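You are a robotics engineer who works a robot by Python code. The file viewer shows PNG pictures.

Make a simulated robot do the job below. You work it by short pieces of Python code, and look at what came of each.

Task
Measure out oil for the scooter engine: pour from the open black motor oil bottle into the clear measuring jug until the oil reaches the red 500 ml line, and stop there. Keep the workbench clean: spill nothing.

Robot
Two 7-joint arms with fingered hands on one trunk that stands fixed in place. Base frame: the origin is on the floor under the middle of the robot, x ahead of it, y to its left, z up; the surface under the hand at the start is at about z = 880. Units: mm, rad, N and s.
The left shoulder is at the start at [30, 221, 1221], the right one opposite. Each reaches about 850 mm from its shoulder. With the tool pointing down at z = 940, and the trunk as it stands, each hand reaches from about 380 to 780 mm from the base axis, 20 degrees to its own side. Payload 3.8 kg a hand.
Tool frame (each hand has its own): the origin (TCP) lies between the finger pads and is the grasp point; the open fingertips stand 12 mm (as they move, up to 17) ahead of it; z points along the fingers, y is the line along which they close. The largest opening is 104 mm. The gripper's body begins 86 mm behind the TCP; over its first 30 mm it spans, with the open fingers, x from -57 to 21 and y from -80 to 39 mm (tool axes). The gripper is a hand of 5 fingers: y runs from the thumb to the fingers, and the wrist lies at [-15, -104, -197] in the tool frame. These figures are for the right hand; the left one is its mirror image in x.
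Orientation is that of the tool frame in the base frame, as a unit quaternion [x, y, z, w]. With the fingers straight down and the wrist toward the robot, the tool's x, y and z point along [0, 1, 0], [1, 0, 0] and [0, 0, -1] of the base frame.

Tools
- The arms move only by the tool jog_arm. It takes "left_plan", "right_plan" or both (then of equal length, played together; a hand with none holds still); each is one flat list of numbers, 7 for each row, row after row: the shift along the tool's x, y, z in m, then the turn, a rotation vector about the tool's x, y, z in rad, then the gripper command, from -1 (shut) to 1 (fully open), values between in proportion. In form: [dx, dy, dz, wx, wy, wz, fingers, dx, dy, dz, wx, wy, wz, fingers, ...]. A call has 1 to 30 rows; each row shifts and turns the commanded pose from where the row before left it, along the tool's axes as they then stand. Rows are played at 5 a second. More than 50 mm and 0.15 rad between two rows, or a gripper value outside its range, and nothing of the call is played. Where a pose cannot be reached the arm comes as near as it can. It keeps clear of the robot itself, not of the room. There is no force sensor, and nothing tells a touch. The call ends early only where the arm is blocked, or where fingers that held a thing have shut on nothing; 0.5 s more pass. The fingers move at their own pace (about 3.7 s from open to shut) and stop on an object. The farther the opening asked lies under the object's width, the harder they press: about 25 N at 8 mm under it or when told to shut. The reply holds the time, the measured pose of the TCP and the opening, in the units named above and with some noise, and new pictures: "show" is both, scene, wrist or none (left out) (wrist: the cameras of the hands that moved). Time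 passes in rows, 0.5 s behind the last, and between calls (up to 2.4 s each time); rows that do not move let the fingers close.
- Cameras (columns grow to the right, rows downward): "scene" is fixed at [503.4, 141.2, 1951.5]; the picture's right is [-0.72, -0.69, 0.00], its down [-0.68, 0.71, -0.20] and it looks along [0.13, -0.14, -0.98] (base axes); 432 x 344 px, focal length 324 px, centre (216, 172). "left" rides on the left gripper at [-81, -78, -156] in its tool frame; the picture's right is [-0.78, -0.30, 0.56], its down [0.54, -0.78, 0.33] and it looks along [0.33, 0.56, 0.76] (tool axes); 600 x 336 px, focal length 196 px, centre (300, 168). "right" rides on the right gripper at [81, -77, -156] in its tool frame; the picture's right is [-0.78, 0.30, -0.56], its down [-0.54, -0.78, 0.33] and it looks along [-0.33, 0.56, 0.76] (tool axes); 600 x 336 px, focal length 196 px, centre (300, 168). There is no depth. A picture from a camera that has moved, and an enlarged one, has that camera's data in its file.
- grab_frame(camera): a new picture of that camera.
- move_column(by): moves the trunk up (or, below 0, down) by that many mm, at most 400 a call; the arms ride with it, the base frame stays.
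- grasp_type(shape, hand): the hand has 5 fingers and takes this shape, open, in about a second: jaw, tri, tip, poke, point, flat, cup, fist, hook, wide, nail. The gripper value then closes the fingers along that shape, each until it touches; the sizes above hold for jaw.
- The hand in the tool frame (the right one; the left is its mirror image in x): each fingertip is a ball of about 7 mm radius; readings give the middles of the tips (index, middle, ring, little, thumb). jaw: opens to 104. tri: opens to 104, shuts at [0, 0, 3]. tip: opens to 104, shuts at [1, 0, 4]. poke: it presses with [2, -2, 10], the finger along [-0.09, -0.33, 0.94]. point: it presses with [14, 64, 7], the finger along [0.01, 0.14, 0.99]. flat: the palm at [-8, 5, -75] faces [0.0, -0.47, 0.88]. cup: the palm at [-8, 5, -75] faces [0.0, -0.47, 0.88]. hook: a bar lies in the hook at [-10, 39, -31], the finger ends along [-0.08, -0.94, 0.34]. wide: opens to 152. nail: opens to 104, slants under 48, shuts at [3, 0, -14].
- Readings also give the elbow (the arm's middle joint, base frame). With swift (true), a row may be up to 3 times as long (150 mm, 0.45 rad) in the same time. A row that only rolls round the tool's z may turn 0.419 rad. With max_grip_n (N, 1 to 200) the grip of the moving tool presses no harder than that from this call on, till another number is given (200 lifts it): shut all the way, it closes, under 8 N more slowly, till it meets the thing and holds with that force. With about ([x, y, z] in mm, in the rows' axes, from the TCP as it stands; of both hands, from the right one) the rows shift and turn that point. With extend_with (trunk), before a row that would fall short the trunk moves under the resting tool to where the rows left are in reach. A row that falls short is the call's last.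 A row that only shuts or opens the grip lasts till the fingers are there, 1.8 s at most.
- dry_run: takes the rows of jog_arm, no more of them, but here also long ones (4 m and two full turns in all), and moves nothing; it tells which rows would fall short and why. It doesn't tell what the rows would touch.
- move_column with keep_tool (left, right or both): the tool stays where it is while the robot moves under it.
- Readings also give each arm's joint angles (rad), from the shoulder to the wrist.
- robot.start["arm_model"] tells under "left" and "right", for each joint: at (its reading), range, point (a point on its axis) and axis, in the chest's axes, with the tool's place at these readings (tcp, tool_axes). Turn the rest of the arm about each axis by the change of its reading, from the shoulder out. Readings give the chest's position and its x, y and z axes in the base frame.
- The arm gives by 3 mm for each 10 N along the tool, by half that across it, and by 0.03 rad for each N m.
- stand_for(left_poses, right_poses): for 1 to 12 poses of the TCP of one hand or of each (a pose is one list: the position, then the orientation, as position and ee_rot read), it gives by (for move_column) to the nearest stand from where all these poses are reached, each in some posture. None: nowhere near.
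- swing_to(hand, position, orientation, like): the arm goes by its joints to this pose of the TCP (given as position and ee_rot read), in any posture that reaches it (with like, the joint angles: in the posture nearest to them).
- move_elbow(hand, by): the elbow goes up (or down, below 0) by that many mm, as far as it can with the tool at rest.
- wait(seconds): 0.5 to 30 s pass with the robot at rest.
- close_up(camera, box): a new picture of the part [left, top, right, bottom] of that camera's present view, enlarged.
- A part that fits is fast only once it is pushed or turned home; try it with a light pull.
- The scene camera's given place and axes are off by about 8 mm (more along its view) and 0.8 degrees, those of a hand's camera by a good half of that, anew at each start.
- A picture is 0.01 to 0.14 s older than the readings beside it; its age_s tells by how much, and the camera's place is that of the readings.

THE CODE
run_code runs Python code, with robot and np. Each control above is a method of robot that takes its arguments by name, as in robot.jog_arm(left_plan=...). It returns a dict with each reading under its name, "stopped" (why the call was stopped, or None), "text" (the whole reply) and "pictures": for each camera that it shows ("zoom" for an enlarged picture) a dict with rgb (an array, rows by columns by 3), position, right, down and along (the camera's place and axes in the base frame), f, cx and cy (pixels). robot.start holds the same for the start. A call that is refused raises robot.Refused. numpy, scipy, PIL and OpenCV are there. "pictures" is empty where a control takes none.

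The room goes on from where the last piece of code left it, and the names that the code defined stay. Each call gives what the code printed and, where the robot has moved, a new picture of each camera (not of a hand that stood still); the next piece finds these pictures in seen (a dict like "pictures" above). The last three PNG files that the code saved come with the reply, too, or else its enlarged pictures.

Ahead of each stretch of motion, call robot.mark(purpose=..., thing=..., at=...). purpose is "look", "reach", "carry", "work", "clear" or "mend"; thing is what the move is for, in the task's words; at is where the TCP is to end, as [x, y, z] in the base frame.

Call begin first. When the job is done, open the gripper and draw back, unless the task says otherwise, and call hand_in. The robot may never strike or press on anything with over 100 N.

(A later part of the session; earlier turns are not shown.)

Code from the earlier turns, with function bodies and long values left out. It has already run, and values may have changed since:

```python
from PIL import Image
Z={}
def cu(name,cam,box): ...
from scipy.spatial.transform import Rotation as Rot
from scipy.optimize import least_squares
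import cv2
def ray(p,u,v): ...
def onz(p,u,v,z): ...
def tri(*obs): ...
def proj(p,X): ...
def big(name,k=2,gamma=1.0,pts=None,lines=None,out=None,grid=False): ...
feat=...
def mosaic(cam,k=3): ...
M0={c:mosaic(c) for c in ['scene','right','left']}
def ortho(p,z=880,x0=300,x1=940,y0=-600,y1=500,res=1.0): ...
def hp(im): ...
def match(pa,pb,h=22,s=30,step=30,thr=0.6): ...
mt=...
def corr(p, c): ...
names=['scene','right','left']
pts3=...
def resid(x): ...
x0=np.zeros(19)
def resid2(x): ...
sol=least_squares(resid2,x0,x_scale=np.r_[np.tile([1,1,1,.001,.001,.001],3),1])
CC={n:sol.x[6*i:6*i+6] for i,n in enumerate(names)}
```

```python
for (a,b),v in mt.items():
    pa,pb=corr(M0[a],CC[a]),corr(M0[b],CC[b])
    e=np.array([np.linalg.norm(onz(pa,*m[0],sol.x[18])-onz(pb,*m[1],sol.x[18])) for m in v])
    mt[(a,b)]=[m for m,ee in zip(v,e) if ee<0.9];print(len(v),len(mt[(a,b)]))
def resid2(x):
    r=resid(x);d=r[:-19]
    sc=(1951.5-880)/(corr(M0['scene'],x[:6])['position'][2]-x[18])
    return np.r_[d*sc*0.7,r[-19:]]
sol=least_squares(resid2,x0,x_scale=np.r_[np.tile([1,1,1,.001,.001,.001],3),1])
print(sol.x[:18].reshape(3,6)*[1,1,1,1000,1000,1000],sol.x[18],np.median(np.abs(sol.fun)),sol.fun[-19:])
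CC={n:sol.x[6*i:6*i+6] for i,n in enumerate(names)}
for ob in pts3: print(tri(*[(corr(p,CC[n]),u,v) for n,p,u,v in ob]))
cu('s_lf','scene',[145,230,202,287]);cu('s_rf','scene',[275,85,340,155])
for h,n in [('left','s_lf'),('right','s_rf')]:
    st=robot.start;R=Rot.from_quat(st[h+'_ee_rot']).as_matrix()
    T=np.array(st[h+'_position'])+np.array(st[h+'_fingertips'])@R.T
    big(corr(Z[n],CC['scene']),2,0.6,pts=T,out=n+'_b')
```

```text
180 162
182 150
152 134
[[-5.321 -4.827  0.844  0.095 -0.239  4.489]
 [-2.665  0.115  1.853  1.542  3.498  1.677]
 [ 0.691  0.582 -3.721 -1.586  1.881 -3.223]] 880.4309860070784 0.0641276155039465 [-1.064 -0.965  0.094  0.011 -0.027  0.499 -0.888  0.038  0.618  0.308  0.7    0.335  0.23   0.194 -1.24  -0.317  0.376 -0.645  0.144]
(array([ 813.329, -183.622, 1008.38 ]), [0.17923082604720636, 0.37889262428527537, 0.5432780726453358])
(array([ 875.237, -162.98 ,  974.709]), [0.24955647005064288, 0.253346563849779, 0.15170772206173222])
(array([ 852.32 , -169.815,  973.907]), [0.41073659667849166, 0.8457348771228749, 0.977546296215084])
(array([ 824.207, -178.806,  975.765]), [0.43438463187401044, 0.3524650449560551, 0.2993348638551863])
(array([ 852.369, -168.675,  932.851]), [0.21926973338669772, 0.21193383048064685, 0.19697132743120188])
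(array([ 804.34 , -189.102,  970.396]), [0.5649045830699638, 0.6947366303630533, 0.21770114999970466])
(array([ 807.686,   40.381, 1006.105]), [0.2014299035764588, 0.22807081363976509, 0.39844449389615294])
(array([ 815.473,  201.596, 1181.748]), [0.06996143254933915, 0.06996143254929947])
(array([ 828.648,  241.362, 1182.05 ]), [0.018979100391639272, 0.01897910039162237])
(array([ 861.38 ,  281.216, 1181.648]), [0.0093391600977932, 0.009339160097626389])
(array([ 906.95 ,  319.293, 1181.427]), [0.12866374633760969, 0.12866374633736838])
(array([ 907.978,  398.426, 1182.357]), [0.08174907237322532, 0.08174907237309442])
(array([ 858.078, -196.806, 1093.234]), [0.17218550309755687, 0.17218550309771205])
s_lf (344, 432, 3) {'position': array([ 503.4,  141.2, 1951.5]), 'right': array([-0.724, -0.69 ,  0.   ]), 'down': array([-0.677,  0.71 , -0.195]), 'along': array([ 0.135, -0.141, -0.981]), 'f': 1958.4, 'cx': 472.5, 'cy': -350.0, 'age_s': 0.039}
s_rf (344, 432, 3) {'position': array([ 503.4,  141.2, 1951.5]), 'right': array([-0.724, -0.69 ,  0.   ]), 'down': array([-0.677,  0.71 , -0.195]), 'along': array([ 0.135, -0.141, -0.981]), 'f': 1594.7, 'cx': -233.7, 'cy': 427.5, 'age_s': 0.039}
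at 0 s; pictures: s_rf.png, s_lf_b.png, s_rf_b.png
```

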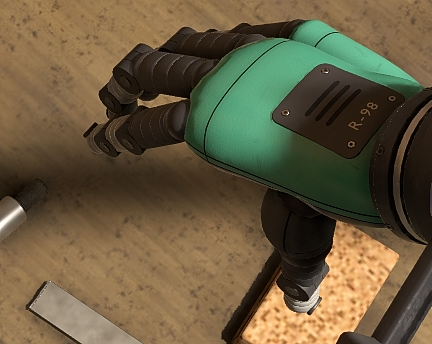

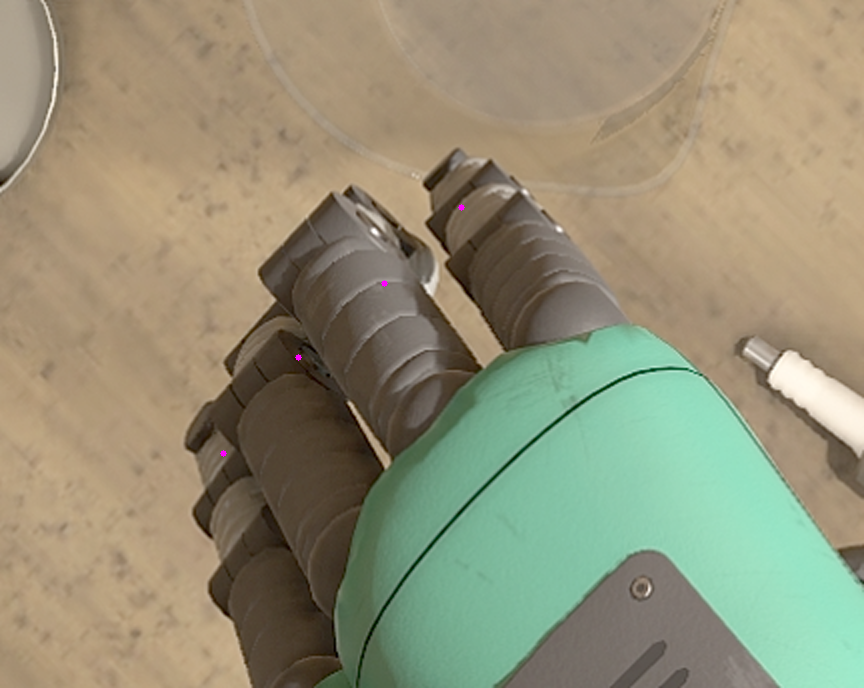

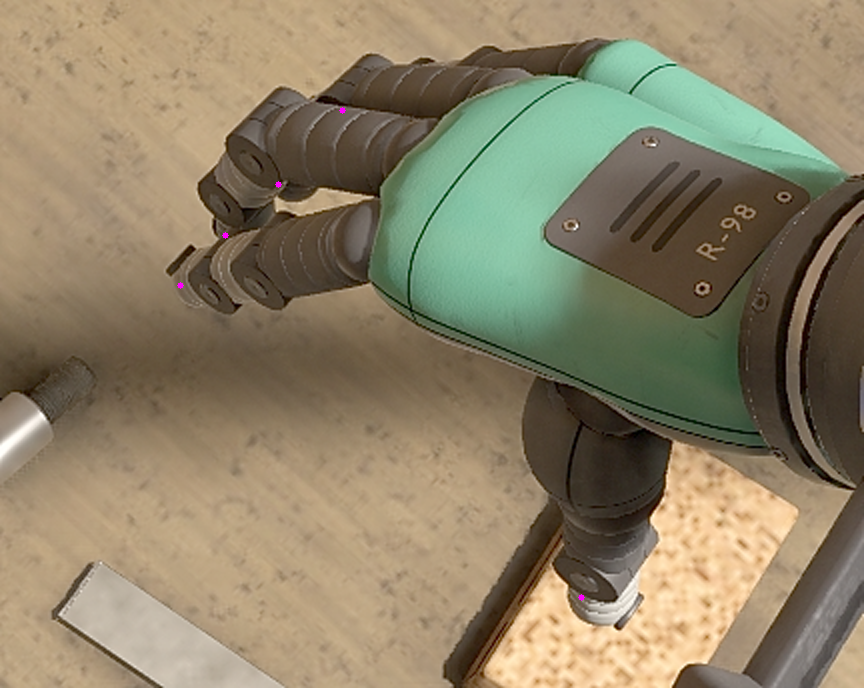

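```python
for n in list(Z):
    if not n.endswith('C'): Z[n+'C']=corr(Z[n],CC[{'s':'scene','r':'right','l':'left'}[n[0]]])
MC={n:corr(M0[n],CC[n]) for n in M0}
th=np.linspace(0,2*np.pi,100)
def circ(c,r): return np.c_[c[0]+r*np.cos(th),c[1]+r*np.sin(th),np.full(100,c[2])]
def sup(a,b,z,n=5): return np.c_[a*np.sign(np.cos(th))*np.abs(np.cos(th))**(2/n),b*np.sign(np.sin(th))*np.abs(np.sin(th))**(2/n),np.full(100,z)]
Bc=np.array([859.5,-197,880.]);Byaw=np.radians(17.5)
RB=Rot.from_euler('z',Byaw).as_matrix()
BM=[sup(55,29,4),sup(55,29,150),circ([0,0,213],15.5)]
for n,k in [('s_bottle2C',3),('r_bottleC',2),('l_bottleC',2)]:
    big(n,k,0.5,lines=[Bc+L@RB.T for L in BM])
def fitcirc(obs,x0):
    def f(x):
        return [np.linalg.norm(onz(p,u,v,x[2])[:2]-x[:2])-x[3] for p,u,v in obs]
    s=least_squares(f,x0);return s.x,np.abs(s.fun).max()
top=[(Z['s_jugC'],*q) for q in [(127,190),(140,140),(190,92),(230,84),(280,98),(315,138),(150,252),(190,280)]]+[(Z['l_jugC'],*q) for q in [(178,190),(200,130),(245,88),(300,77),(360,100),(393,160),(205,255)]]+[(MC['right'],*q) for q in [(270,215),(250,172),(240,263),(175,286),(90,294)]]
print(fitcirc(top,[604,187,1040,60]))
bot=[(Z['s_jugC'],*q) for q in [(179,190),(200,140),(250,119),(300,137),(323,190),(250,263),(200,243)]]+[(Z['l_jugC'],*q) for q in [(274,240),(286,204),(320,178),(364,172),(423,240),(400,290),(345,310)]]+[(Z['r_jug2C'],*q) for q in [(58,210),(100,135),(220,100),(350,120),(440,180),(461,235),(400,305),(280,331)]]
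print(fitcirc(bot,[604,187,885,50]))
```

```text
(array([ 612.64 ,  188.764, 1027.459,   58.941]), np.float64(1.9232312268168528))
(array([613.44 , 188.526, 883.286,  48.905]), np.float64(1.8964602203994545))
at 0 s; pictures: s_bottle2C_b.png, r_bottleC_b.png, l_bottleC_b.png
```

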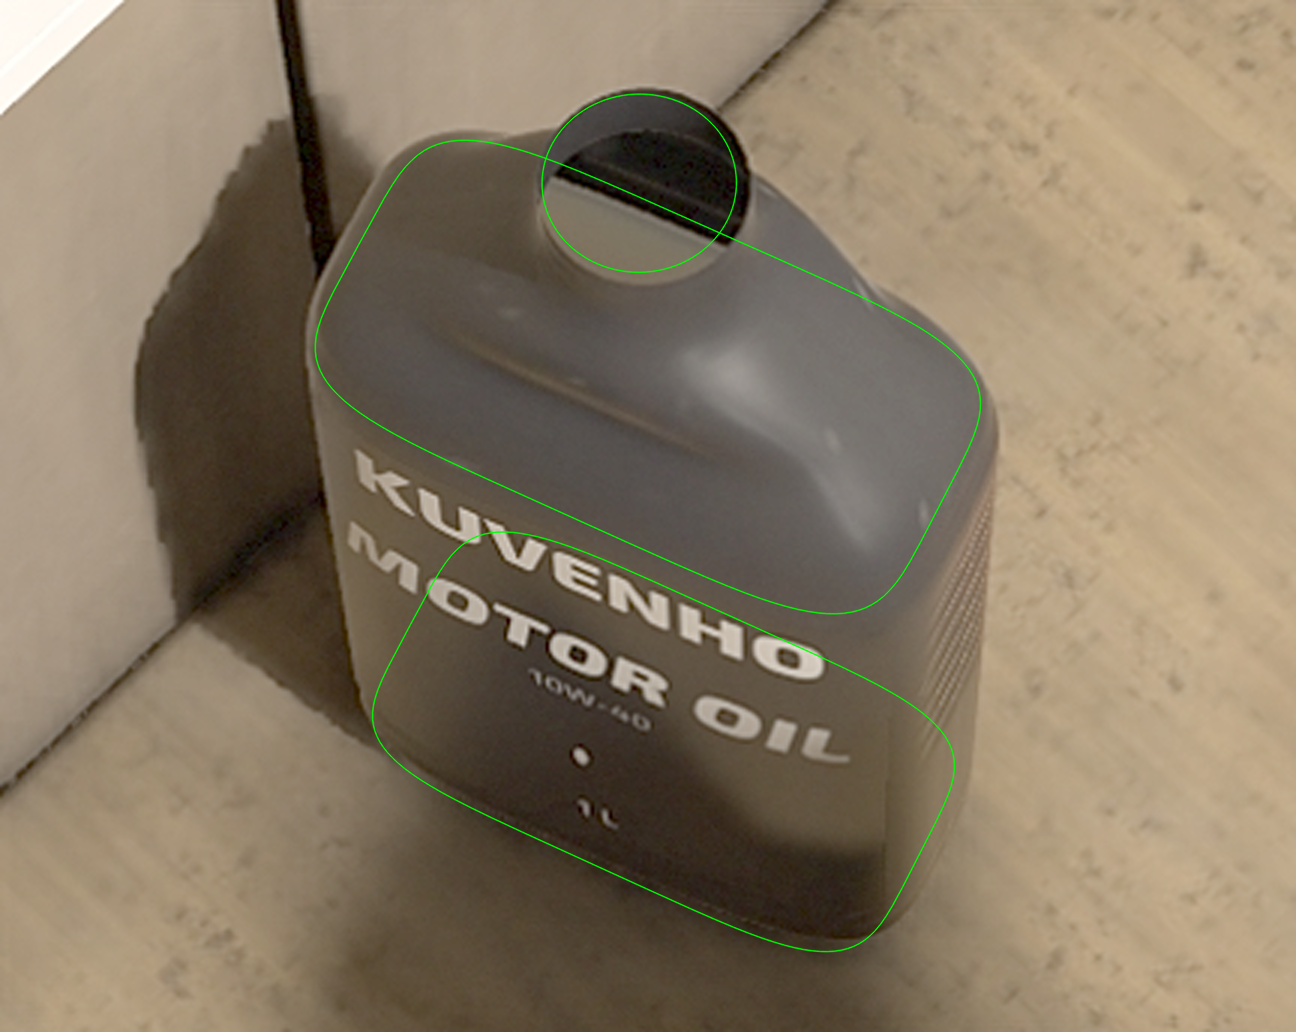

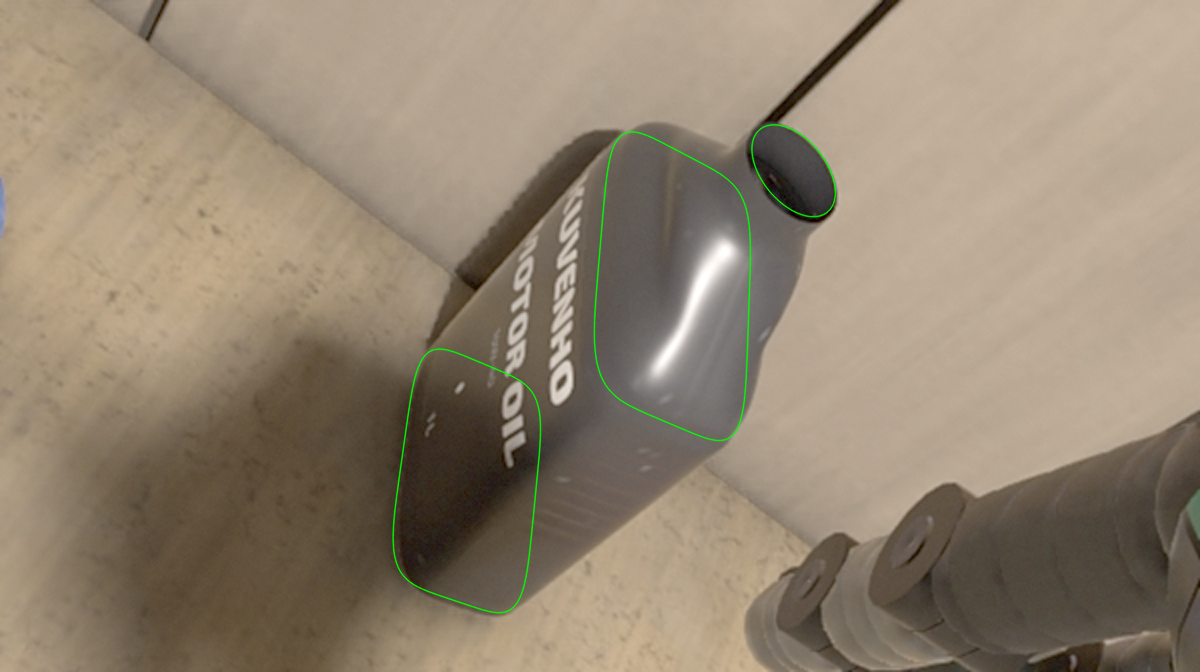

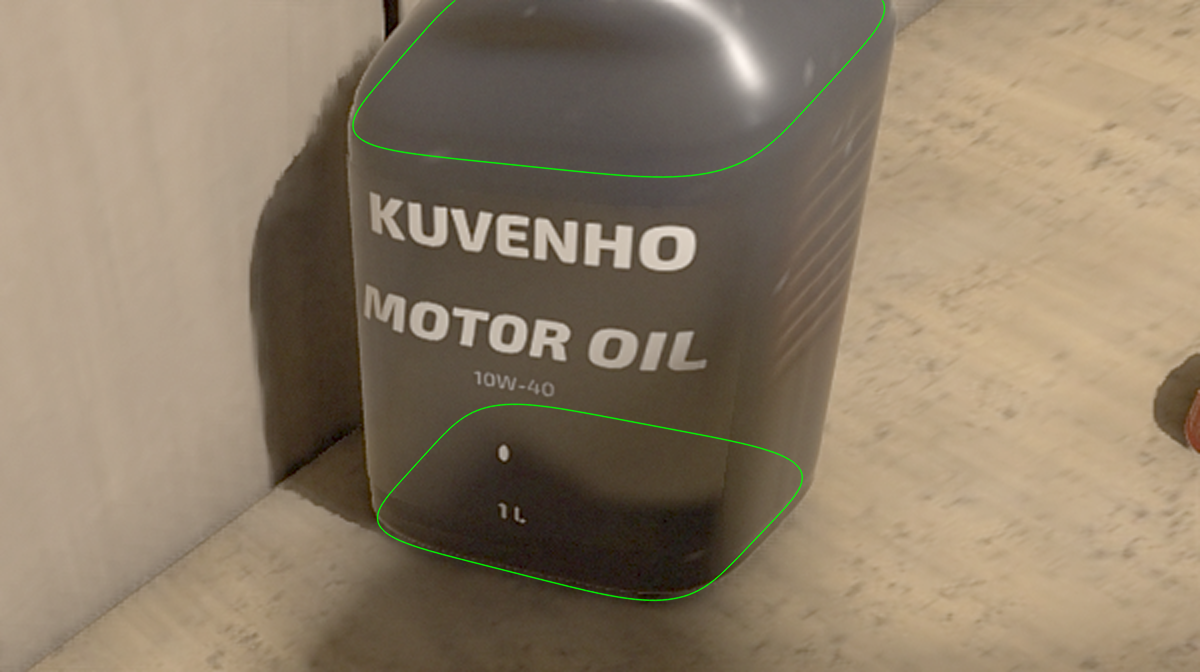

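```python
Bc=np.array([858.5,-197.5,880.]);Jc=np.array([613.,188.6])
def onplane(p,u,v,x0,n):
    o,d=ray(p,u,v);return o+d*((np.array(x0)-o)@n)/(d@n)
def jr(z): return 49.3+(59.3-49.3)*(z-880)/147.5
from scipy.optimize import brentq
def onjug(p,u,v,dr=0,far=False):
    o,d=ray(p,u,v);f=lambda t:np.linalg.norm((o+d*t)[:2]-Jc)-jr((o+d*t)[2])-dr
    ts=np.arange(0,1300,1.);F=np.array([f(t) for t in ts]);k=np.where(F[:-1]*F[1:]<0)[0][-1 if far else 0]
    x=o+d*brentq(f,ts[k],ts[k+1]);return x,np.degrees(np.arctan2(x[1]-Jc[1],x[0]-Jc[0]))
for n,uv in [('1000',(219,168.5)),('1000',(304,151)),('750',(251,213)),('750',(327,195.5)),('500',(280,254.5)),('500',(349,237.5)),('250',(307,294)),('250',(369,277))]:
    print(n,onjug(Z['r_jug2C'],*uv))
for uv in [(560,175),(725,245)]:
    print('oil',onplane(Z['s_bottle2C'],uv[0]/3,uv[1]/3,Bc-28*RB[:,1],RB[:,1]))
print('wall',onz(MC['scene'],462,352,880),onz(MC['scene'],692,135,880))
a=onplane(MC['scene'],420,97,[925,0,0],np.array([1,0,0.]));print('shelf',a,onz(MC['scene'],505,172,a[2]))
print('cab',onz(MC['scene'],483,520,880),onz(MC['scene'],425,450,1182))
print('dish',fitcirc([(MC['scene'],*q) for q in [(696,630),(766,561),(838,632),(767,702)]]+[(MC['right'],*q) for q in [(127,710),(280,816),(493,640),(350,545)]]+[(MC['left'],*q) for q in [(1335,585),(1645,620),(1465,490),(1510,711)]],[472,0,905,75]))
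print('spray',onz(MC['scene'],825,40,1110),onz(MC['scene'],800,178,880))
cu('s_mouth','scene',[200,57,218,75]);big('s_mouth',2,0.5)
```

```text
1000 (array([ 581.467,  140.464, 1001.616]), np.float64(-123.22828910856637))
1000 (array([ 597.928,  133.075, 1001.46 ]), np.float64(-105.18677312670903))
750 (array([582.518, 141.934, 974.975]), np.float64(-123.15286379948547))
750 (array([598.464, 134.802, 974.807]), np.float64(-105.12009570109971))
500 (array([583.494, 143.595, 946.597]), np.float64(-123.25005429698628))
500 (array([599.108, 136.643, 946.118]), np.float64(-104.96961401180374))
250 (array([584.445, 145.475, 915.727]), np.float64(-123.51021862831))
250 (array([599.625, 138.648, 915.578]), np.float64(-104.98971207869975))
oil [ 897.083 -214.694 1027.023]
oil [ 867.011 -224.175 1028.212]
wall [948.307  -5.541 880.   ] [ 943.657 -393.114  880.   ]
shelf [ 925.     -58.604 1327.08 ] [ 839.106  -58.74  1327.08 ]
cab [789.244 117.675 880.   ] [ 786.626  115.861 1182.   ]
dish (array([476.326,  -2.836, 921.728,  74.711]), np.float64(1.19813806929605))
spray [ 826.068 -442.657 1110.   ] [ 809.986 -440.458  880.   ]
s_mouth (344, 432, 3) {'position': array([ 503.4,  141.2, 1951.5]), 'right': array([-0.724, -0.69 ,  0.   ]), 'down': array([-0.677,  0.71 , -0.195]), 'along': array([ 0.135, -0.141, -0.981]), 'f': 5192.0, 'cx': 328.0, 'cy': 1868.0, 'age_s': 0.039}
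at 0 s; pictures: s_mouth.png, s_mouth_b.png
```

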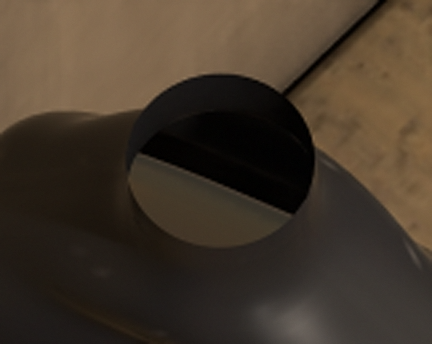

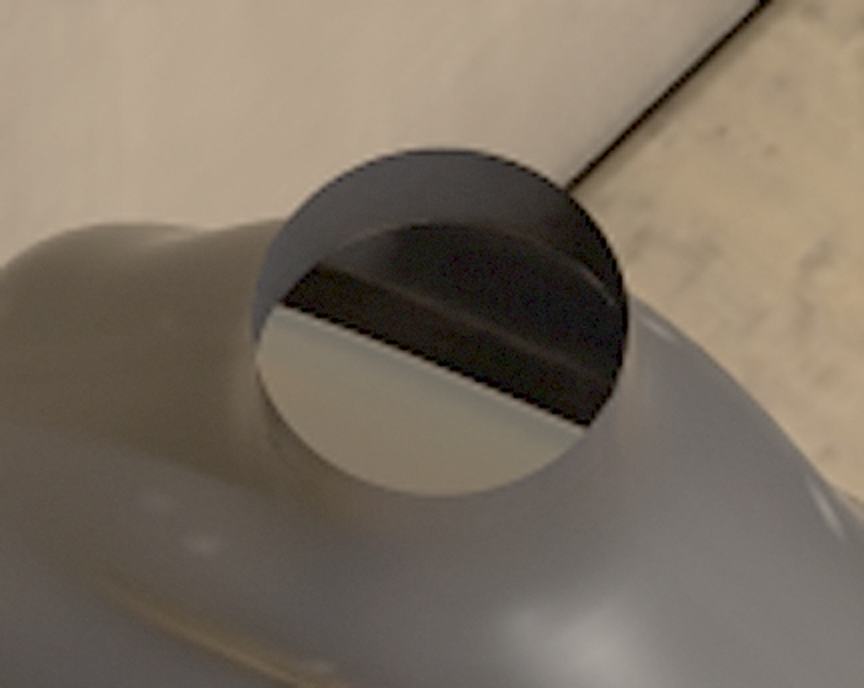

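```python
prof=np.array([[0,52,25,5],[6,57,29.5,5],[150,57,29.5,5],[160,55,29,4.8],[170,48,27.5,4.2],[180,39,25.5,3.4],[190,30,23,2.7],[197,20,19,2.1],[200,17,17,2],[213,17,17,2]])
BM=[sup(a,b,z,n) for z,a,b,n in prof]
for n,k in [('s_bottle2C',2),('r_bottleC',2)]: big(n,k,0.5,lines=[Bc+L@RB.T for L in BM])
def pf(z): return [np.interp(z,prof[:,0],prof[:,i]) for i in (1,2,3)]
g=np.stack(np.meshgrid(np.arange(-57,58,2.),np.arange(-29,30,2.),np.arange(2,213,2.),indexing='ij'),-1).reshape(-1,3)
g=g+np.random.default_rng(0).uniform(-1,1,g.shape)
a,b,n=pf(g[:,2]);vox=g[(np.abs(g[:,0]/(a-1))**n+np.abs(g[:,1]/(b-1))**n)<1]
BS=np.vstack([sup(*pf(z)[:2],z,pf(z)[2]) for z in np.arange(0,214,3.)])
print('cap',len(vox)*.008,'now',(vox[:,2]<147.5).sum()*.008)
def Vleft(t,phi,head=0):
    d=np.array([np.sin(np.radians(phi)),np.cos(np.radians(phi)),0]);t=np.radians(t)
    up=np.array([0,0,np.cos(t)])-d*np.sin(t);lip=np.array([0,0,213])+16*d
    return ((vox-lip)@up<head).sum()*.008
for phi in (0,20,37,90): print(phi,[(t,int(Vleft(t,phi))) for t in (45,50,55,60,65,70,75,78,80,82,84,86,88,90)])
```

```text
cap 1104.088 now 885.904
0 [(45, 1081), (50, 1070), (55, 1053), (60, 1026), (65, 989), (70, 931), (75, 834), (78, 734), (80, 649), (82, 561), (84, 474), (86, 387), (88, 302), (90, 216)]
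20 [(45, 1078), (50, 1065), (55, 1046), (60, 1018), (65, 979), (70, 918), (75, 816), (78, 720), (80, 644), (82, 561), (84, 474), (86, 388), (88, 304), (90, 229)]
37 [(45, 1073), (50, 1056), (55, 1033), (60, 1001), (65, 956), (70, 889), (75, 779), (78, 690), (80, 625), (82, 555), (84, 485), (86, 415), (88, 347), (90, 282)]
90 [(45, 1055), (50, 1031), (55, 1001), (60, 960), (65, 905), (70, 824), (75, 710), (78, 640), (80, 595), (82, 549), (84, 504), (86, 460), (88, 416), (90, 372)]
at 0 s; pictures: s_bottle2C_b.png, r_bottleC_b.png
```

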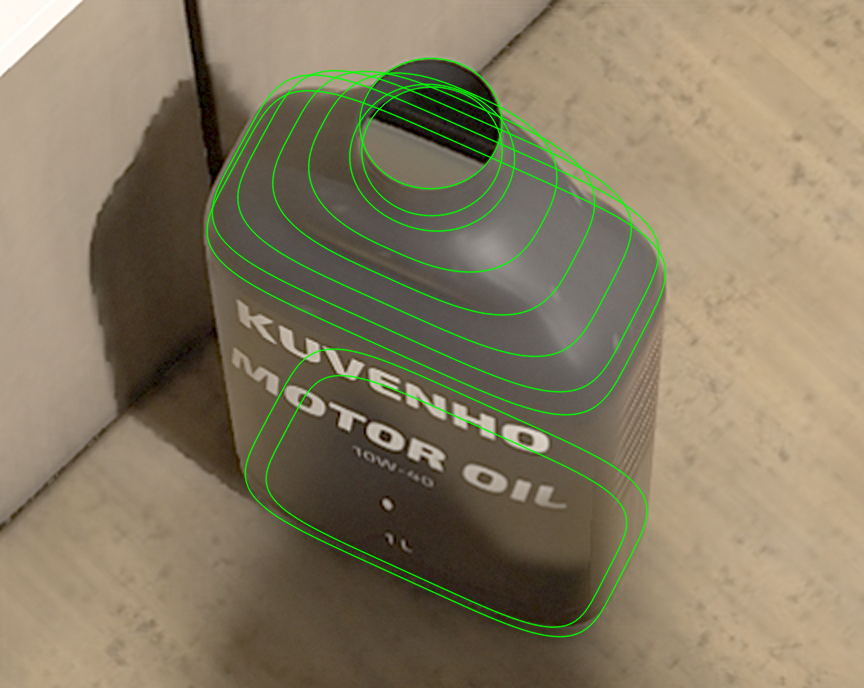

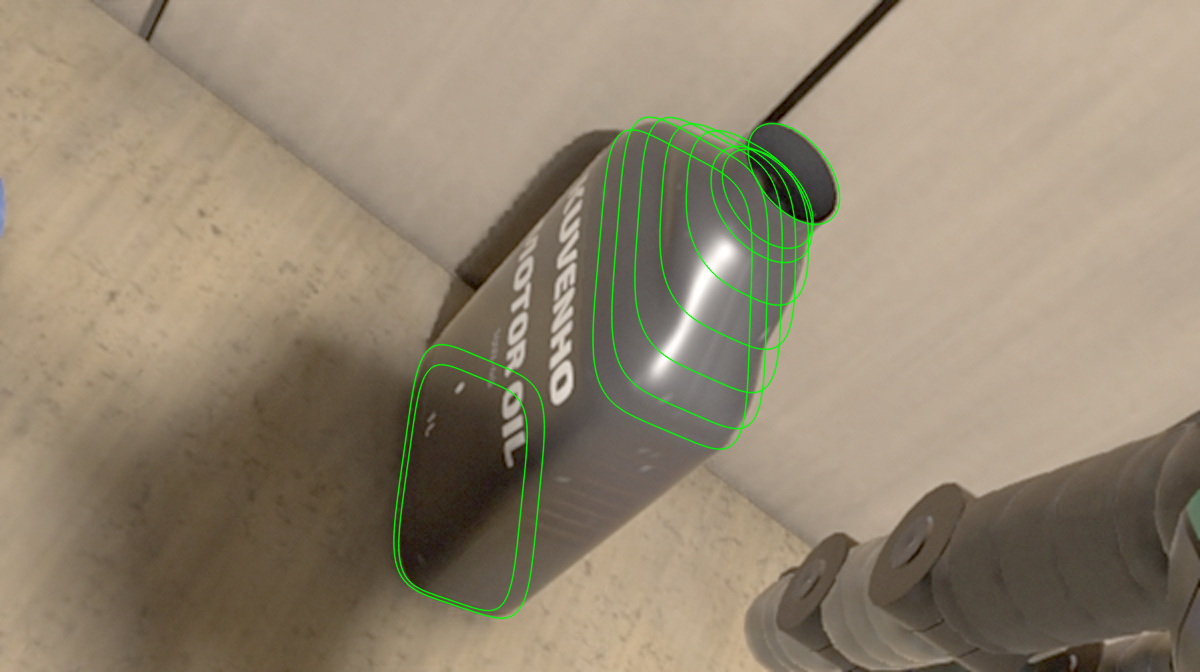

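```python
from scipy.spatial.transform import Slerp
def T(R,p):
    M=np.eye(4);M[:3,:3]=R;M[:3,3]=p;return M
def ap(M,X): return np.asarray(X)@M[:3,:3].T+M[:3,3]
inv=np.linalg.inv
def pose(r,h='right'): return T(Rot.from_quat(r[h+'_ee_rot']).as_matrix(),r[h+'_position'])
def plist(M): return list(map(float,np.r_[M[:3,3],Rot.from_matrix(M[:3,:3]).as_quat()]))
def rows(M0_,Ms,g):
    out=[];g=np.broadcast_to(g,len(Ms))
    for M,gg in zip(Ms,g):
        D=inv(M0_)@M;out+=list(D[:3,3]/1000)+list(Rot.from_matrix(D[:3,:3]).as_rotvec())+[gg];M0_=M
    return [float(v) for v in out]
TB0=T(RB,Bc)
def grasp_in_bottle(pitch=12,h=92,short=6):
    p=np.radians(pitch);z=np.array([np.cos(p),0,-np.sin(p)]);y=np.array([0,-1.,0]);return T(np.c_[np.cross(y,z),y,z],[-short,0,h])
G=grasp_in_bottle()
def bottle_pose(t,lip,phi=28,az=118):
    d=np.array([np.sin(np.radians(phi)),np.cos(np.radians(phi)),0])
    R=Rot.from_euler('z',az-(90-phi),degrees=True).as_matrix()@Rot.from_rotvec(np.cross([0,0,1],d)*np.radians(t)).as_matrix()
    return T(R,np.array(lip)-R@(np.array([0,0,213])+17*d))
rim=circ([*Jc,1027.5],60)
from scipy.spatial import cKDTree
tree=cKDTree(BS)
CAM=inv(pose(robot.start))@T(np.c_[MC['right']['right'],MC['right']['down'],MC['right']['along']],MC['right']['position'])
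def camat(M):
    C=M@CAM;return dict(position=C[:3,3],right=C[:3,0],down=C[:3,1],along=C[:3,2],f=196.1,cx=300,cy=168)
def jpt(az,z): return np.array([*(Jc+jr(z)*np.array([np.cos(np.radians(az)),np.sin(np.radians(az))])),z])
for phi in (20,28,37):
  az=118;u=np.array([np.cos(np.radians(az)),np.sin(np.radians(az))])
  for t in (50,60,65,70,78,86):
    for h in range(15,140):
        B=bottle_pose(t,[*(Jc-15*u),1027.5+h],phi,az)
        if tree.query(ap(inv(B),rim))[0].min()>14 and ap(B,BS)[np.linalg.norm(ap(B,BS)[:,:2]-Jc,axis=1)<60][:,2].min()>1030: break
    M=B@G
    print(phi,t,h,'tcp',M[:3,3].round(),'wrist',ap(M,[-15,-104,-197]).round(),'cam',camat(M)['position'].round(),'line',proj(camat(M),jpt(-114,946))[0].round(),'funnel',tree.query(ap(inv(B),[808,40,1006]))[0].round(),'low',ap(B,BS)[:,2].min().round())
Gw=TB0@G
P1=bottle_pose(65,[*(Jc-15*u),1090])@G;P2=bottle_pose(87,[*(Jc-15*u),1060])@G
print(robot.stand_for(right_poses=[plist(Gw),plist(P1),plist(P2)])['text'])
cur=pose(robot.start)
pre=T(np.eye(3),-130*RB[:,0]+[0,0,15])@Gw
print(robot.dry_run(right_plan=rows(cur,[pre,Gw,T(np.eye(3),[-30,0,80])@Gw,P1,P2],1))['text'])
```

```text
Traceback (most recent call last):
  File "code13", line 36, in <module>
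    print(phi,t,h,'tcp',M[:3,3].round(),'wrist',ap(M,[-15,-104,-197]).round(),'cam',camat(M)['position'].round(),'line',proj(camat(M),jpt(-114,946))[0].round(),'funnel',tree.query(ap(inv(B),[808,40,1006]))[0].round(),'low',ap(B,BS)[:,2].min().round())
                                                                                                                                                                         ^^^^^^^^^^^^^^^^^^^^^^^^^^^^^^^^^^^^^^^^^^^^^
AttributeError: 'float' object has no attribute 'round'
at 0 s; pictures: none, as the robot has not moved
```

```python
for phi in (20,28,37):
  az=118;u=np.array([np.cos(np.radians(az)),np.sin(np.radians(az))])
  for t in (50,60,65,70,78,86):
    for h in range(15,140):
        B=bottle_pose(t,[*(Jc-15*u),1027.5+h],phi,az)
        if tree.query(ap(inv(B),rim))[0].min()>14 and ap(B,BS)[np.linalg.norm(ap(B,BS)[:,:2]-Jc,axis=1)<60][:,2].min()>1030: break
    M=B@G
    print(phi,t,h,'tcp',M[:3,3].round(),'wrist',ap(M,[-15,-104,-197]).round(),'cam',camat(M)['position'].round(),'line',proj(camat(M),jpt(-114,946))[0].round(),'funnel',round(tree.query(ap(inv(B),[808,40,1006]))[0]),'low',ap(B,BS)[:,2].min().round())
Gw=TB0@G
P1=bottle_pose(65,[*(Jc-15*u),1090])@G;P2=bottle_pose(87,[*(Jc-15*u),1060])@G
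print(robot.stand_for(right_poses=[plist(Gw),plist(P1),plist(P2)])['text'])
cur=pose(robot.start)
pre=T(np.eye(3),-130*RB[:,0]+[0,0,15])@Gw
print(robot.dry_run(right_plan=rows(cur,[pre,Gw,T(np.eye(3),[-30,0,80])@Gw,P1,P2],1))['text'])
```

```text
20 50 82 tcp [ 664.   80. 1046.] wrist [ 452.   12. 1040.] cam [ 483.  100. 1098.] line [218. 410.] funnel 59 low 958.0
20 60 66 tcp [ 669.   72. 1049.] wrist [ 457.    2. 1036.] cam [ 484.   98. 1082.] line [162. 422.] funnel 48 low 969.0
20 65 60 tcp [ 670.   69. 1054.] wrist [ 459.   -2. 1037.] cam [ 484.   97. 1077.] line [132. 428.] funnel 46 low 978.0
20 70 54 tcp [ 672.   67. 1058.] wrist [ 461.   -5. 1038.] cam [ 485.   96. 1071.] line [100. 431.] funnel 48 low 988.0
20 78 45 tcp [ 672.   65. 1066.] wrist [ 464.  -10. 1041.] cam [ 485.   95. 1063.] line [ 47. 431.] funnel 53 low 1006.0
20 86 37 tcp [ 672.   65. 1075.] wrist [ 465.  -13. 1046.] cam [ 486.   94. 1057.] line [ -8. 424.] funnel 61 low 1026.0
28 50 89 tcp [ 665.   80. 1054.] wrist [ 460.   -7. 1071.] cam [ 488.   86. 1122.] line [208. 396.] funnel 61 low 961.0
28 60 72 tcp [ 669.   72. 1056.] wrist [ 463.  -12. 1069.] cam [ 487.   87. 1107.] line [156. 403.] funnel 50 low 971.0
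28 65 66 tcp [ 671.   69. 1060.] wrist [ 464.  -14. 1072.] cam [ 487.   88. 1103.] line [128. 407.] funnel 48 low 980.0
28 70 59 tcp [ 672.   66. 1064.] wrist [ 465.  -16. 1073.] cam [ 487.   89. 1097.] line [100. 407.] funnel 49 low 988.0
28 78 50 tcp [ 673.   65. 1072.] wrist [ 465.  -17. 1077.] cam [ 486.   90. 1090.] line [ 53. 405.] funnel 55 low 1006.0
28 86 41 tcp [ 673.   65. 1080.] wrist [ 465.  -16. 1082.] cam [ 485.   92. 1082.] line [  6. 395.] funnel 64 low 1025.0
37 50 96 tcp [ 666.   80. 1062.] wrist [ 473.  -25. 1105.] cam [ 497.   73. 1148.] line [201. 375.] funnel 65 low 965.0
37 60 79 tcp [ 670.   71. 1064.] wrist [ 474.  -27. 1107.] cam [ 495.   77. 1136.] line [154. 378.] funnel 53 low 974.0
37 65 72 tcp [ 671.   69. 1067.] wrist [ 474.  -26. 1110.] cam [ 493.   79. 1131.] line [130. 379.] funnel 50 low 982.0
37 70 65 tcp [ 673.   66. 1070.] wrist [ 473.  -25. 1112.] cam [ 492.   82. 1126.] line [106. 377.] funnel 51 low 990.0
37 78 56 tcp [ 673.   65. 1079.] wrist [ 471.  -22. 1118.] cam [ 490.   86. 1120.] line [ 65. 373.] funnel 57 low 1008.0
37 86 46 tcp [ 673.   65. 1086.] wrist [ 469.  -17. 1122.] cam [ 487.   91. 1112.] line [ 26. 363.] funnel 67 low 1026.0
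by: -200.0
right hand would fall short: row 1, 2, 4, 5 (row 1: joint 5 at its end (1 is at the shoulder); short by 115.0 mm and 0.628 rad; another posture of the arm reaches the last pose; with extend_with the robot looks for a place from which the rows are in reach)
right fingertips at the last pose, as now bent (base frame): [[700.0, 82.0, 1124.0], [706.0, 66.0, 1125.0], [708.0, 49.0, 1128.0], [695.0, 30.0, 1136.0], [650.0, 55.0, 1022.0]]
at 0 s; pictures: scene
```

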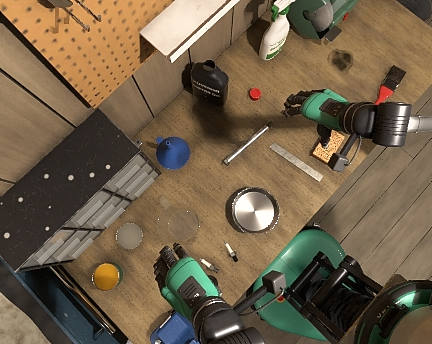

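```python
AM=robot.start['arm_model']
def chest(r): return T(np.array(r['chest axes']).T,r['chest position'])
CH=chest(robot.start)
def fk(q,h='right',CH_=None,pts=False):
    m=AM[h];M=np.eye(4);P=[]
    C=CH if CH_ is None else CH_
    for i in range(7):
        a=np.array(m['axis'][i]);p=np.array(m['point'][i]);P.append(ap(C@M,p))
        R=Rot.from_rotvec(a/np.linalg.norm(a)*(q[i]-m['at'][i])).as_matrix();M=M@T(R,p-R@p)
    E=C@M@T(np.array(m['tool_axes']).T,m['tcp'])
    return (E,np.array(P)) if pts else E
q0=np.array(robot.start['right_joint angles'])
E,P=fk(q0,pts=True);print(E,P,np.linalg.norm(np.diff(P,axis=0),axis=1),ap(inv(E),P[5]))
print(np.linalg.norm(P[3]-P[1]),np.linalg.norm(P[5]-P[3]))
def ik(M,qi,h='right',CH_=None,w=0.3):
    rg=np.array(AM[h]['range']);qi=np.clip(qi,rg[:,0]+1e-3,rg[:,1]-1e-3)
    def f(q):
        E=fk(q,h,CH_);return np.r_[E[:3,3]-M[:3,3],200*Rot.from_matrix(E[:3,:3]@M[:3,:3].T).as_rotvec(),w*(q-qi)]
    s=least_squares(f,qi,bounds=(rg[:,0],rg[:,1]),max_nfev=60);return s.x,np.linalg.norm(s.fun[:6])
rng=np.random.default_rng(1)
for n,M in [('pre',pre),('grasp',Gw),('P1',P1),('P2',P2)]:
    print(n,np.linalg.norm(ap(M,[-15,-104,-197])-P[1]),robot.stand_for(right_poses=[plist(M)])['text'])
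    for qi in [q0,[1,.3,-.6,1,0,0.5,0],[1,.3,-.6,1,0,-0.5,0],[1,.3,-.6,1,1.5,-0.8,0],[1,.3,-.6,1,-2,0.8,-2],[1,.3,-.6,1,2,0.8,-2]]:
        q,e=ik(M,np.array(qi));print('  ',q,round(e,1),fk(q,pts=True)[1][3].round())
```

```text
[[   0.001    1.       0.     533.862]
 [   1.      -0.001    0.    -172.469]
 [   0.       0.      -1.    1239.194]
 [   0.       0.       0.       1.   ]] [[  29.519 -151.6   1220.524]
 [  29.519 -220.6   1220.524]
 [  90.848 -282.317 1230.325]
 [ 250.906 -407.356 1268.323]
 [ 323.341 -349.42  1325.614]
 [ 429.335 -187.352 1436.31 ]
 [ 462.381 -187.478 1392.418]] [ 69.     87.557 206.633 109.022 223.057  54.941] [ -14.986 -104.414 -197.151]
293.5553353536936 329.3308829234883
pre 524.4590110488873 by: -100.0
   [ 1.827  0.357 -2.566  1.326 -2.862  1.057  0.689] 10.5 [ 309. -308. 1248.]
   [ 0.525  0.004 -0.072  1.335  2.33   0.569 -0.861] 0.0 [ 185. -220.  971.]
   [ 0.599 -0.398  0.431  1.334 -0.755 -0.297  1.655] 0.0 [ 191. -119.  998.]
   [ 0.535  0.085 -0.168  1.335  2.356  0.621 -0.77 ] 0.0 [ 186. -240.  973.]
   [ 0.636 -0.401  0.578  1.26  -2.862  0.135 -2.571] 28.8 [ 198. -121. 1002.]
   [ 0.524 -0.024 -0.039  1.335  2.323  0.551 -0.894] 0.0 [ 184. -212.  971.]
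grasp 647.6830823932955 by: -200.0
   [ 1.359 -0.007 -2.237  0.191 -2.858  0.513  0.345] 23.1 [ 305. -195. 1122.]
   [ 1.206 -0.134  0.481  0.191  0.906  0.366  0.113] 23.1 [ 305. -195. 1122.]
   [ 1.201 -0.121  0.338  0.191  1.067  0.377  0.093] 23.1 [ 305. -195. 1122.]
   [ 1.201 -0.052 -0.35   0.191  1.777  0.437  0.07 ] 23.1 [ 305. -195. 1122.]
   [ 1.215 -0.147  0.638  0.191 -2.416 -0.356 -3.002] 23.0 [ 305. -195. 1122.]
   [ 1.22  -0.02  -0.721  0.191  2.124  0.468  0.098] 23.1 [ 305. -195. 1122.]
P1 504.37994972263925 by: -100.0
   [ 0.545 -0.141 -0.333  1.41  -2.862  0.223 -3.002] 35.6 [ 186. -170.  977.]
   [ 0.456 -0.401 -0.202  1.448 -0.229 -0.262  0.265] 0.0 [ 157. -101.  985.]
   [ 0.482 -0.304 -0.296  1.448 -0.418 -0.291  0.578] 0.0 [ 166. -125.  979.]
   [ 0.456 -0.401 -0.202  1.448 -0.229 -0.262  0.265] 0.0 [ 157. -101.  985.]
   [ 0.545 -0.141 -0.333  1.41  -2.862  0.223 -3.002] 35.6 [ 186. -170.  977.]
   [ 0.7    0.081 -0.736  1.449  2.424  0.525 -1.703] 0.0 [ 220. -224.  997.]
P2 502.39543821614785 by: 0.0
   [ 0.703  0.104 -0.564  1.422 -2.862  0.218 -3.002] 50.5 [ 223. -235. 1000.]
   [ 0.489 -0.308 -0.29   1.459 -0.265 -0.223  0.051] 0.0 [ 168. -124.  980.]
   [ 0.545 -0.164 -0.435  1.459 -0.588 -0.283  0.561] 0.0 [ 185. -161.  978.]
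   [ 0.464 -0.401 -0.202  1.459  0.017 -0.212 -0.346] 0.0 [ 159. -101.  986.]
   [ 0.703  0.104 -0.564  1.422 -2.862  0.218 -3.002] 50.5 [ 223. -235. 1000.]
   [ 0.78   0.155 -0.844  1.46   2.342  0.525 -1.876] 0.0 [ 235. -244. 1012.]
at 0 s; pictures: scene
```

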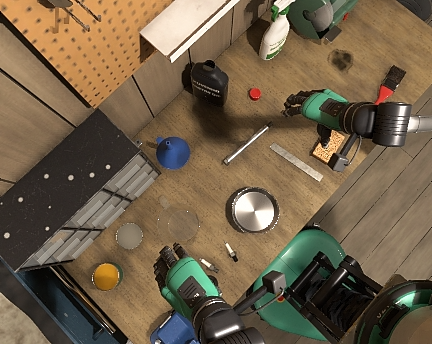

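```python
for dx in (-60,-40,-30,-20,-10,0,10,20,30,40,60,80,120):
    print(dx,[robot.stand_for(right_poses=[plist(T(np.eye(3),[dx,0,dz])@Gw)])['by'] for dz in (0,100,220)])
```

```text
-60 [-200.0, -200.0, -100.0]
-40 [-200.0, -200.0, -100.0]
-30 [-200.0, -200.0, -200.0]
-20 [-200.0, -200.0, -200.0]
-10 [-200.0, -200.0, -200.0]
0 [-200.0, -200.0, -200.0]
10 [-200.0, -200.0, -200.0]
20 [-200.0, -200.0, None]
30 [-200.0, -200.0, None]
40 [-200.0, -200.0, None]
60 [None, None, None]
80 [None, None, None]
120 [None, None, None]
at 0 s; pictures: scene
```

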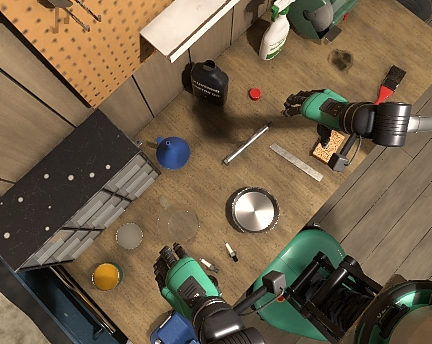

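```python
CH2=T(Rot.from_euler('y',0.15).as_matrix(),[40,0.5,1023])
Wt=np.array([-15,-104.4,-197.15])
def ik_sw(M,sw,qi,h='right',CH_=None,bounds=False):
    # sw: elbow swivel, 0 = out to the side, + = up
    _,P=fk(qi,h,CH_,True);Sh=P[1];W=ap(M,Wt*[1 if h=='right' else -1,1,1]);a=(W-Sh)/np.linalg.norm(W-Sh)
    s=np.cross(a,[0,0,1]);s/=np.linalg.norm(s);upv=np.cross(s,a)
    if h=='left': s=-s
    e=s*np.cos(np.radians(sw))+upv*np.sin(np.radians(sw))
    def f(q):
        E,P=fk(q,h,CH_,True);v=P[3]-Sh;v=v-a*(v@a)
        return np.r_[E[:3,3]-M[:3,3],200*Rot.from_matrix(E[:3,:3]@M[:3,:3].T).as_rotvec(),100*(v/np.linalg.norm(v)-e)]
    r=least_squares(f,qi,max_nfev=80);return r.x,np.linalg.norm(r.fun)
wrap=lambda a:(a+np.pi)%(2*np.pi)-np.pi
def show(n,M,CH_=CH2,h='right',sws=(-30,0,20,40,60)):
    print(n,'wrist',ap(M,Wt).round())
    for sw in sws:
        q,e=ik_sw(M,sw,np.array([1.6,.5,-1.3,1.3,-1.9,0.9,-1]),h,CH_);q=wrap(q)
        if q[5]<0: q[4:]=wrap(np.array([q[4]+np.pi,-q[5],q[6]+np.pi]))
        print('  ',sw,q.round(2),'alt',wrap(np.array([q[4]+np.pi,-q[5],q[6]+np.pi])).round(2),round(e,1),fk(q,h,CH_,True)[1][3].round())
show('pre',pre);show('grasp',Gw)
for phi,az in [(28,118),(50,118),(70,110)]:
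    u=np.array([np.cos(np.radians(az)),np.sin(np.radians(az))])
    for t,lip in [(0,[680,0,1160]),(50,[*(Jc-25*u),1120]),(87,[*(Jc-15*u),1070])]:
        show(f'phi{phi} az{az} t{t}',bottle_pose(t,lip,phi,az)@G,sws=(-20,0,25,50))
```

```text
pre wrist [ 511. -198. 1013.]
   -30 [ 1.11  0.75 -0.82  1.8   3.08  1.27 -0.58] alt [-0.06 -1.27  2.56] 0.0 [ 278. -404.  904.]
   0 [ 1.71  0.91 -1.57  1.8  -2.97  1.24 -0.18] alt [ 0.17 -1.24  2.96] 0.0 [ 281. -434. 1016.]
   20 [ 2.15  0.84 -2.11  1.8  -2.83  1.18  0.09] alt [ 0.31 -1.18 -3.05] 0.0 [ 281. -420. 1092.]
   40 [ 2.43  0.64 -2.5   1.8  -2.71  1.09  0.36] alt [ 0.43 -1.09 -2.78] 0.0 [ 280. -381. 1159.]
   60 [ 2.59  0.39 -2.78  1.8  -2.61  0.97  0.62] alt [ 0.53 -0.97 -2.52] 0.0 [ 277. -322. 1209.]
grasp wrist [ 634. -159.  998.]
   -30 [ 1.38  0.4  -1.01  1.11  3.02  0.99 -0.51] alt [-0.12 -0.99  2.63] 0.0 [ 348. -310.  940.]
   0 [ 1.69  0.48 -1.57  1.11 -2.98  0.99 -0.2 ] alt [ 0.16 -0.99  2.94] 0.0 [ 352. -328. 1008.]
   20 [ 1.9   0.44 -1.96  1.11 -2.79  0.94  0.  ] alt [ 0.35 -0.94 -3.14] 0.0 [ 353. -320. 1055.]
   40 [ 2.07  0.33 -2.32  1.11 -2.61  0.87  0.2 ] alt [ 0.53 -0.87 -2.94] 0.0 [ 352. -296. 1096.]
   60 [ 2.2   0.18 -2.64  1.11 -2.44  0.77  0.39] alt [ 0.7  -0.77 -2.75] 0.0 [ 349. -259. 1127.]
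phi28 az118 t0 wrist [ 488. -124. 1065.]
   -20 [ 1.43  0.68 -1.09  1.84 -2.76  0.9  -0.72] alt [ 0.38 -0.9   2.42] 0.0 [ 316. -385.  961.]
   0 [ 1.81  0.76 -1.53  1.84 -2.75  0.8  -0.4 ] alt [ 0.39 -0.8   2.74] 0.0 [ 311. -400. 1038.]
   25 [ 2.28  0.67 -2.09  1.84 -2.8   0.68  0.06] alt [ 0.35 -0.68 -3.09] 0.0 [ 295. -382. 1134.]
   50 [ 2.59  0.43 -2.5   1.84 -2.94  0.59  0.59] alt [ 0.2  -0.59 -2.55] 0.0 [ 273. -325. 1212.]
phi28 az118 t50 wrist [ 464.  -15. 1074.]
   -20 [ 1.5   0.39 -1.17  1.77 -3.12  1.08 -1.36] alt [ 0.02 -1.08  1.78] 0.0 [ 355. -308.  968.]
   0 [ 1.8   0.46 -1.5   1.77 -3.02  1.06 -1.07] alt [ 0.12 -1.06  2.07] 0.0 [ 353. -324. 1042.]
   25 [ 2.19  0.41 -1.92  1.77 -2.91  1.01 -0.71] alt [ 0.23 -1.01  2.43] 0.0 [ 333. -311. 1135.]
   50 [ 2.51  0.23 -2.28  1.77 -2.82  0.92 -0.33] alt [ 0.32 -0.92  2.81] 0.0 [ 297. -265. 1209.]
phi28 az118 t87 wrist [ 464.  -16. 1085.]
   -20 [ 1.52  0.39 -1.16  1.76  3.06  0.98 -1.95] alt [-0.08 -0.98  1.2 ] 0.0 [ 357. -306.  973.]
   0 [ 1.82  0.46 -1.49  1.76  3.13  0.99 -1.64] alt [-0.01 -0.99  1.5 ] 0.0 [ 353. -323. 1047.]
   25 [ 2.21  0.41 -1.91  1.76 -3.06  0.98 -1.26] alt [ 0.08 -0.98  1.88] 0.0 [ 331. -312. 1139.]
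   50 [ 2.53  0.23 -2.28  1.76 -2.98  0.94 -0.88] alt [ 0.16 -0.94  2.27] 0.0 [ 293. -266. 1213.]
phi50 az118 t0 wrist [ 544. -191. 1065.]
   -20 [ 1.45  0.74 -1.08  1.64 -1.99  0.49 -1.48] alt [ 1.16 -0.49  1.66] 0.0 [ 307. -399.  969.]
   0 [ 1.82  0.81 -1.56  1.64 -1.97  0.27 -1.22] alt [ 1.17 -0.27  1.92] 0.0 [ 301. -412. 1039.]
   25 [ 2.26  0.71 -2.15  1.63  2.78  0.07  0.64] alt [-0.36 -0.07 -2.5 ] 0.0 [ 291. -393. 1125.]
   50 [ 2.54  0.47 -2.59  1.63  1.96  0.32  1.79] alt [-1.18 -0.32 -1.35] 0.0 [ 280. -340. 1195.]
phi50 az118 t50 wrist [ 505.  -55. 1139.]
   -20 [ 1.63  0.42 -1.11  1.61 -2.45  0.95 -1.84] alt [ 0.69 -0.95  1.31] 0.0 [ 356. -317. 1005.]
   0 [ 1.91  0.5  -1.46  1.61 -2.34  0.78 -1.61] alt [ 0.8  -0.78  1.53] 0.0 [ 344. -335. 1072.]
   25 [ 2.28  0.46 -1.92  1.61 -2.27  0.56 -1.29] alt [ 0.87 -0.56  1.85] 0.0 [ 317. -325. 1155.]
   50 [ 2.58  0.28 -2.32  1.61 -2.38  0.34 -0.82] alt [ 0.76 -0.34  2.32] 0.0 [ 281. -282. 1222.]
phi50 az118 t87 wrist [ 482.  -11. 1170.]
   -20 [ 1.69  0.3  -1.09  1.58 -2.64  1.14 -2.34] alt [ 0.5  -1.14  0.8 ] 0.0 [ 366. -282. 1021.]
   0 [ 1.95  0.38 -1.41  1.58 -2.49  1.02 -2.12] alt [ 0.65 -1.02  1.02] 0.0 [ 353. -303. 1086.]
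   25 [ 2.3   0.37 -1.83  1.58 -2.33  0.82 -1.84] alt [ 0.81 -0.82  1.3 ] 0.0 [ 320. -298. 1166.]
   50 [ 2.6   0.22 -2.21  1.58 -2.23  0.6  -1.55] alt [ 0.91 -0.6   1.59] 0.0 [ 277. -262. 1230.]
phi70 az110 t0 wrist [ 581. -218. 1065.]
   -20 [ 1.5   0.71 -1.1   1.45 -1.28  0.52 -2.19] alt [ 1.86 -0.52  0.95] 0.0 [ 315. -391.  977.]
   0 [ 1.82  0.77 -1.57  1.45 -0.75  0.33 -2.47] alt [ 2.39 -0.33  0.67] 0.0 [ 309. -402. 1039.]
   25 [ 2.2   0.68 -2.14  1.45  0.46  0.29  2.91] alt [-2.68 -0.29 -0.23] 0.0 [ 302. -385. 1116.]
   50 [ 2.45  0.46 -2.6   1.45  1.24  0.5   2.44] alt [-1.9 -0.5 -0.7] 0.0 [ 296. -337. 1178.]
phi70 az110 t50 wrist [ 527.  -64. 1190.]
   -20 [ 1.74  0.38 -1.09  1.44 -2.06  1.12 -2.09] alt [ 1.08 -1.12  1.05] 0.0 [ 360. -303. 1038.]
   0 [ 2.    0.45 -1.44  1.44 -1.83  0.91 -2.  ] alt [ 1.31 -0.91  1.14] 0.0 [ 344. -321. 1096.]
   25 [ 2.33  0.42 -1.9   1.44 -1.52  0.64 -1.96] alt [ 1.62 -0.64  1.18] 0.0 [ 313. -313. 1168.]
   50 [ 2.6   0.26 -2.31  1.44 -1.04  0.38 -2.12] alt [ 2.11 -0.38  1.02] 0.0 [ 277. -275. 1227.]
phi70 az110 t87 wrist [ 496.   20. 1236.]
   -20 [ 1.84  0.13 -1.05  1.31 -2.4   1.47 -2.49] alt [ 0.74 -1.47  0.65] 0.0 [ 368. -232. 1067.]
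   0 [ 2.05  0.21 -1.36  1.31 -2.14  1.32 -2.36] alt [ 1.01 -1.32  0.78] 0.0 [ 353. -252. 1118.]
   25 [ 2.33  0.21 -1.75  1.31 -1.82  1.09 -2.25] alt [ 1.33 -1.09  0.89] 0.0 [ 321. -253. 1181.]
   50 [ 2.6   0.11 -2.13  1.31 -1.47  0.84 -2.23] alt [ 1.67 -0.84  0.91] 0.0 [ 279. -227. 1232.]
at 0 s; pictures: none, as the robot has not moved
```

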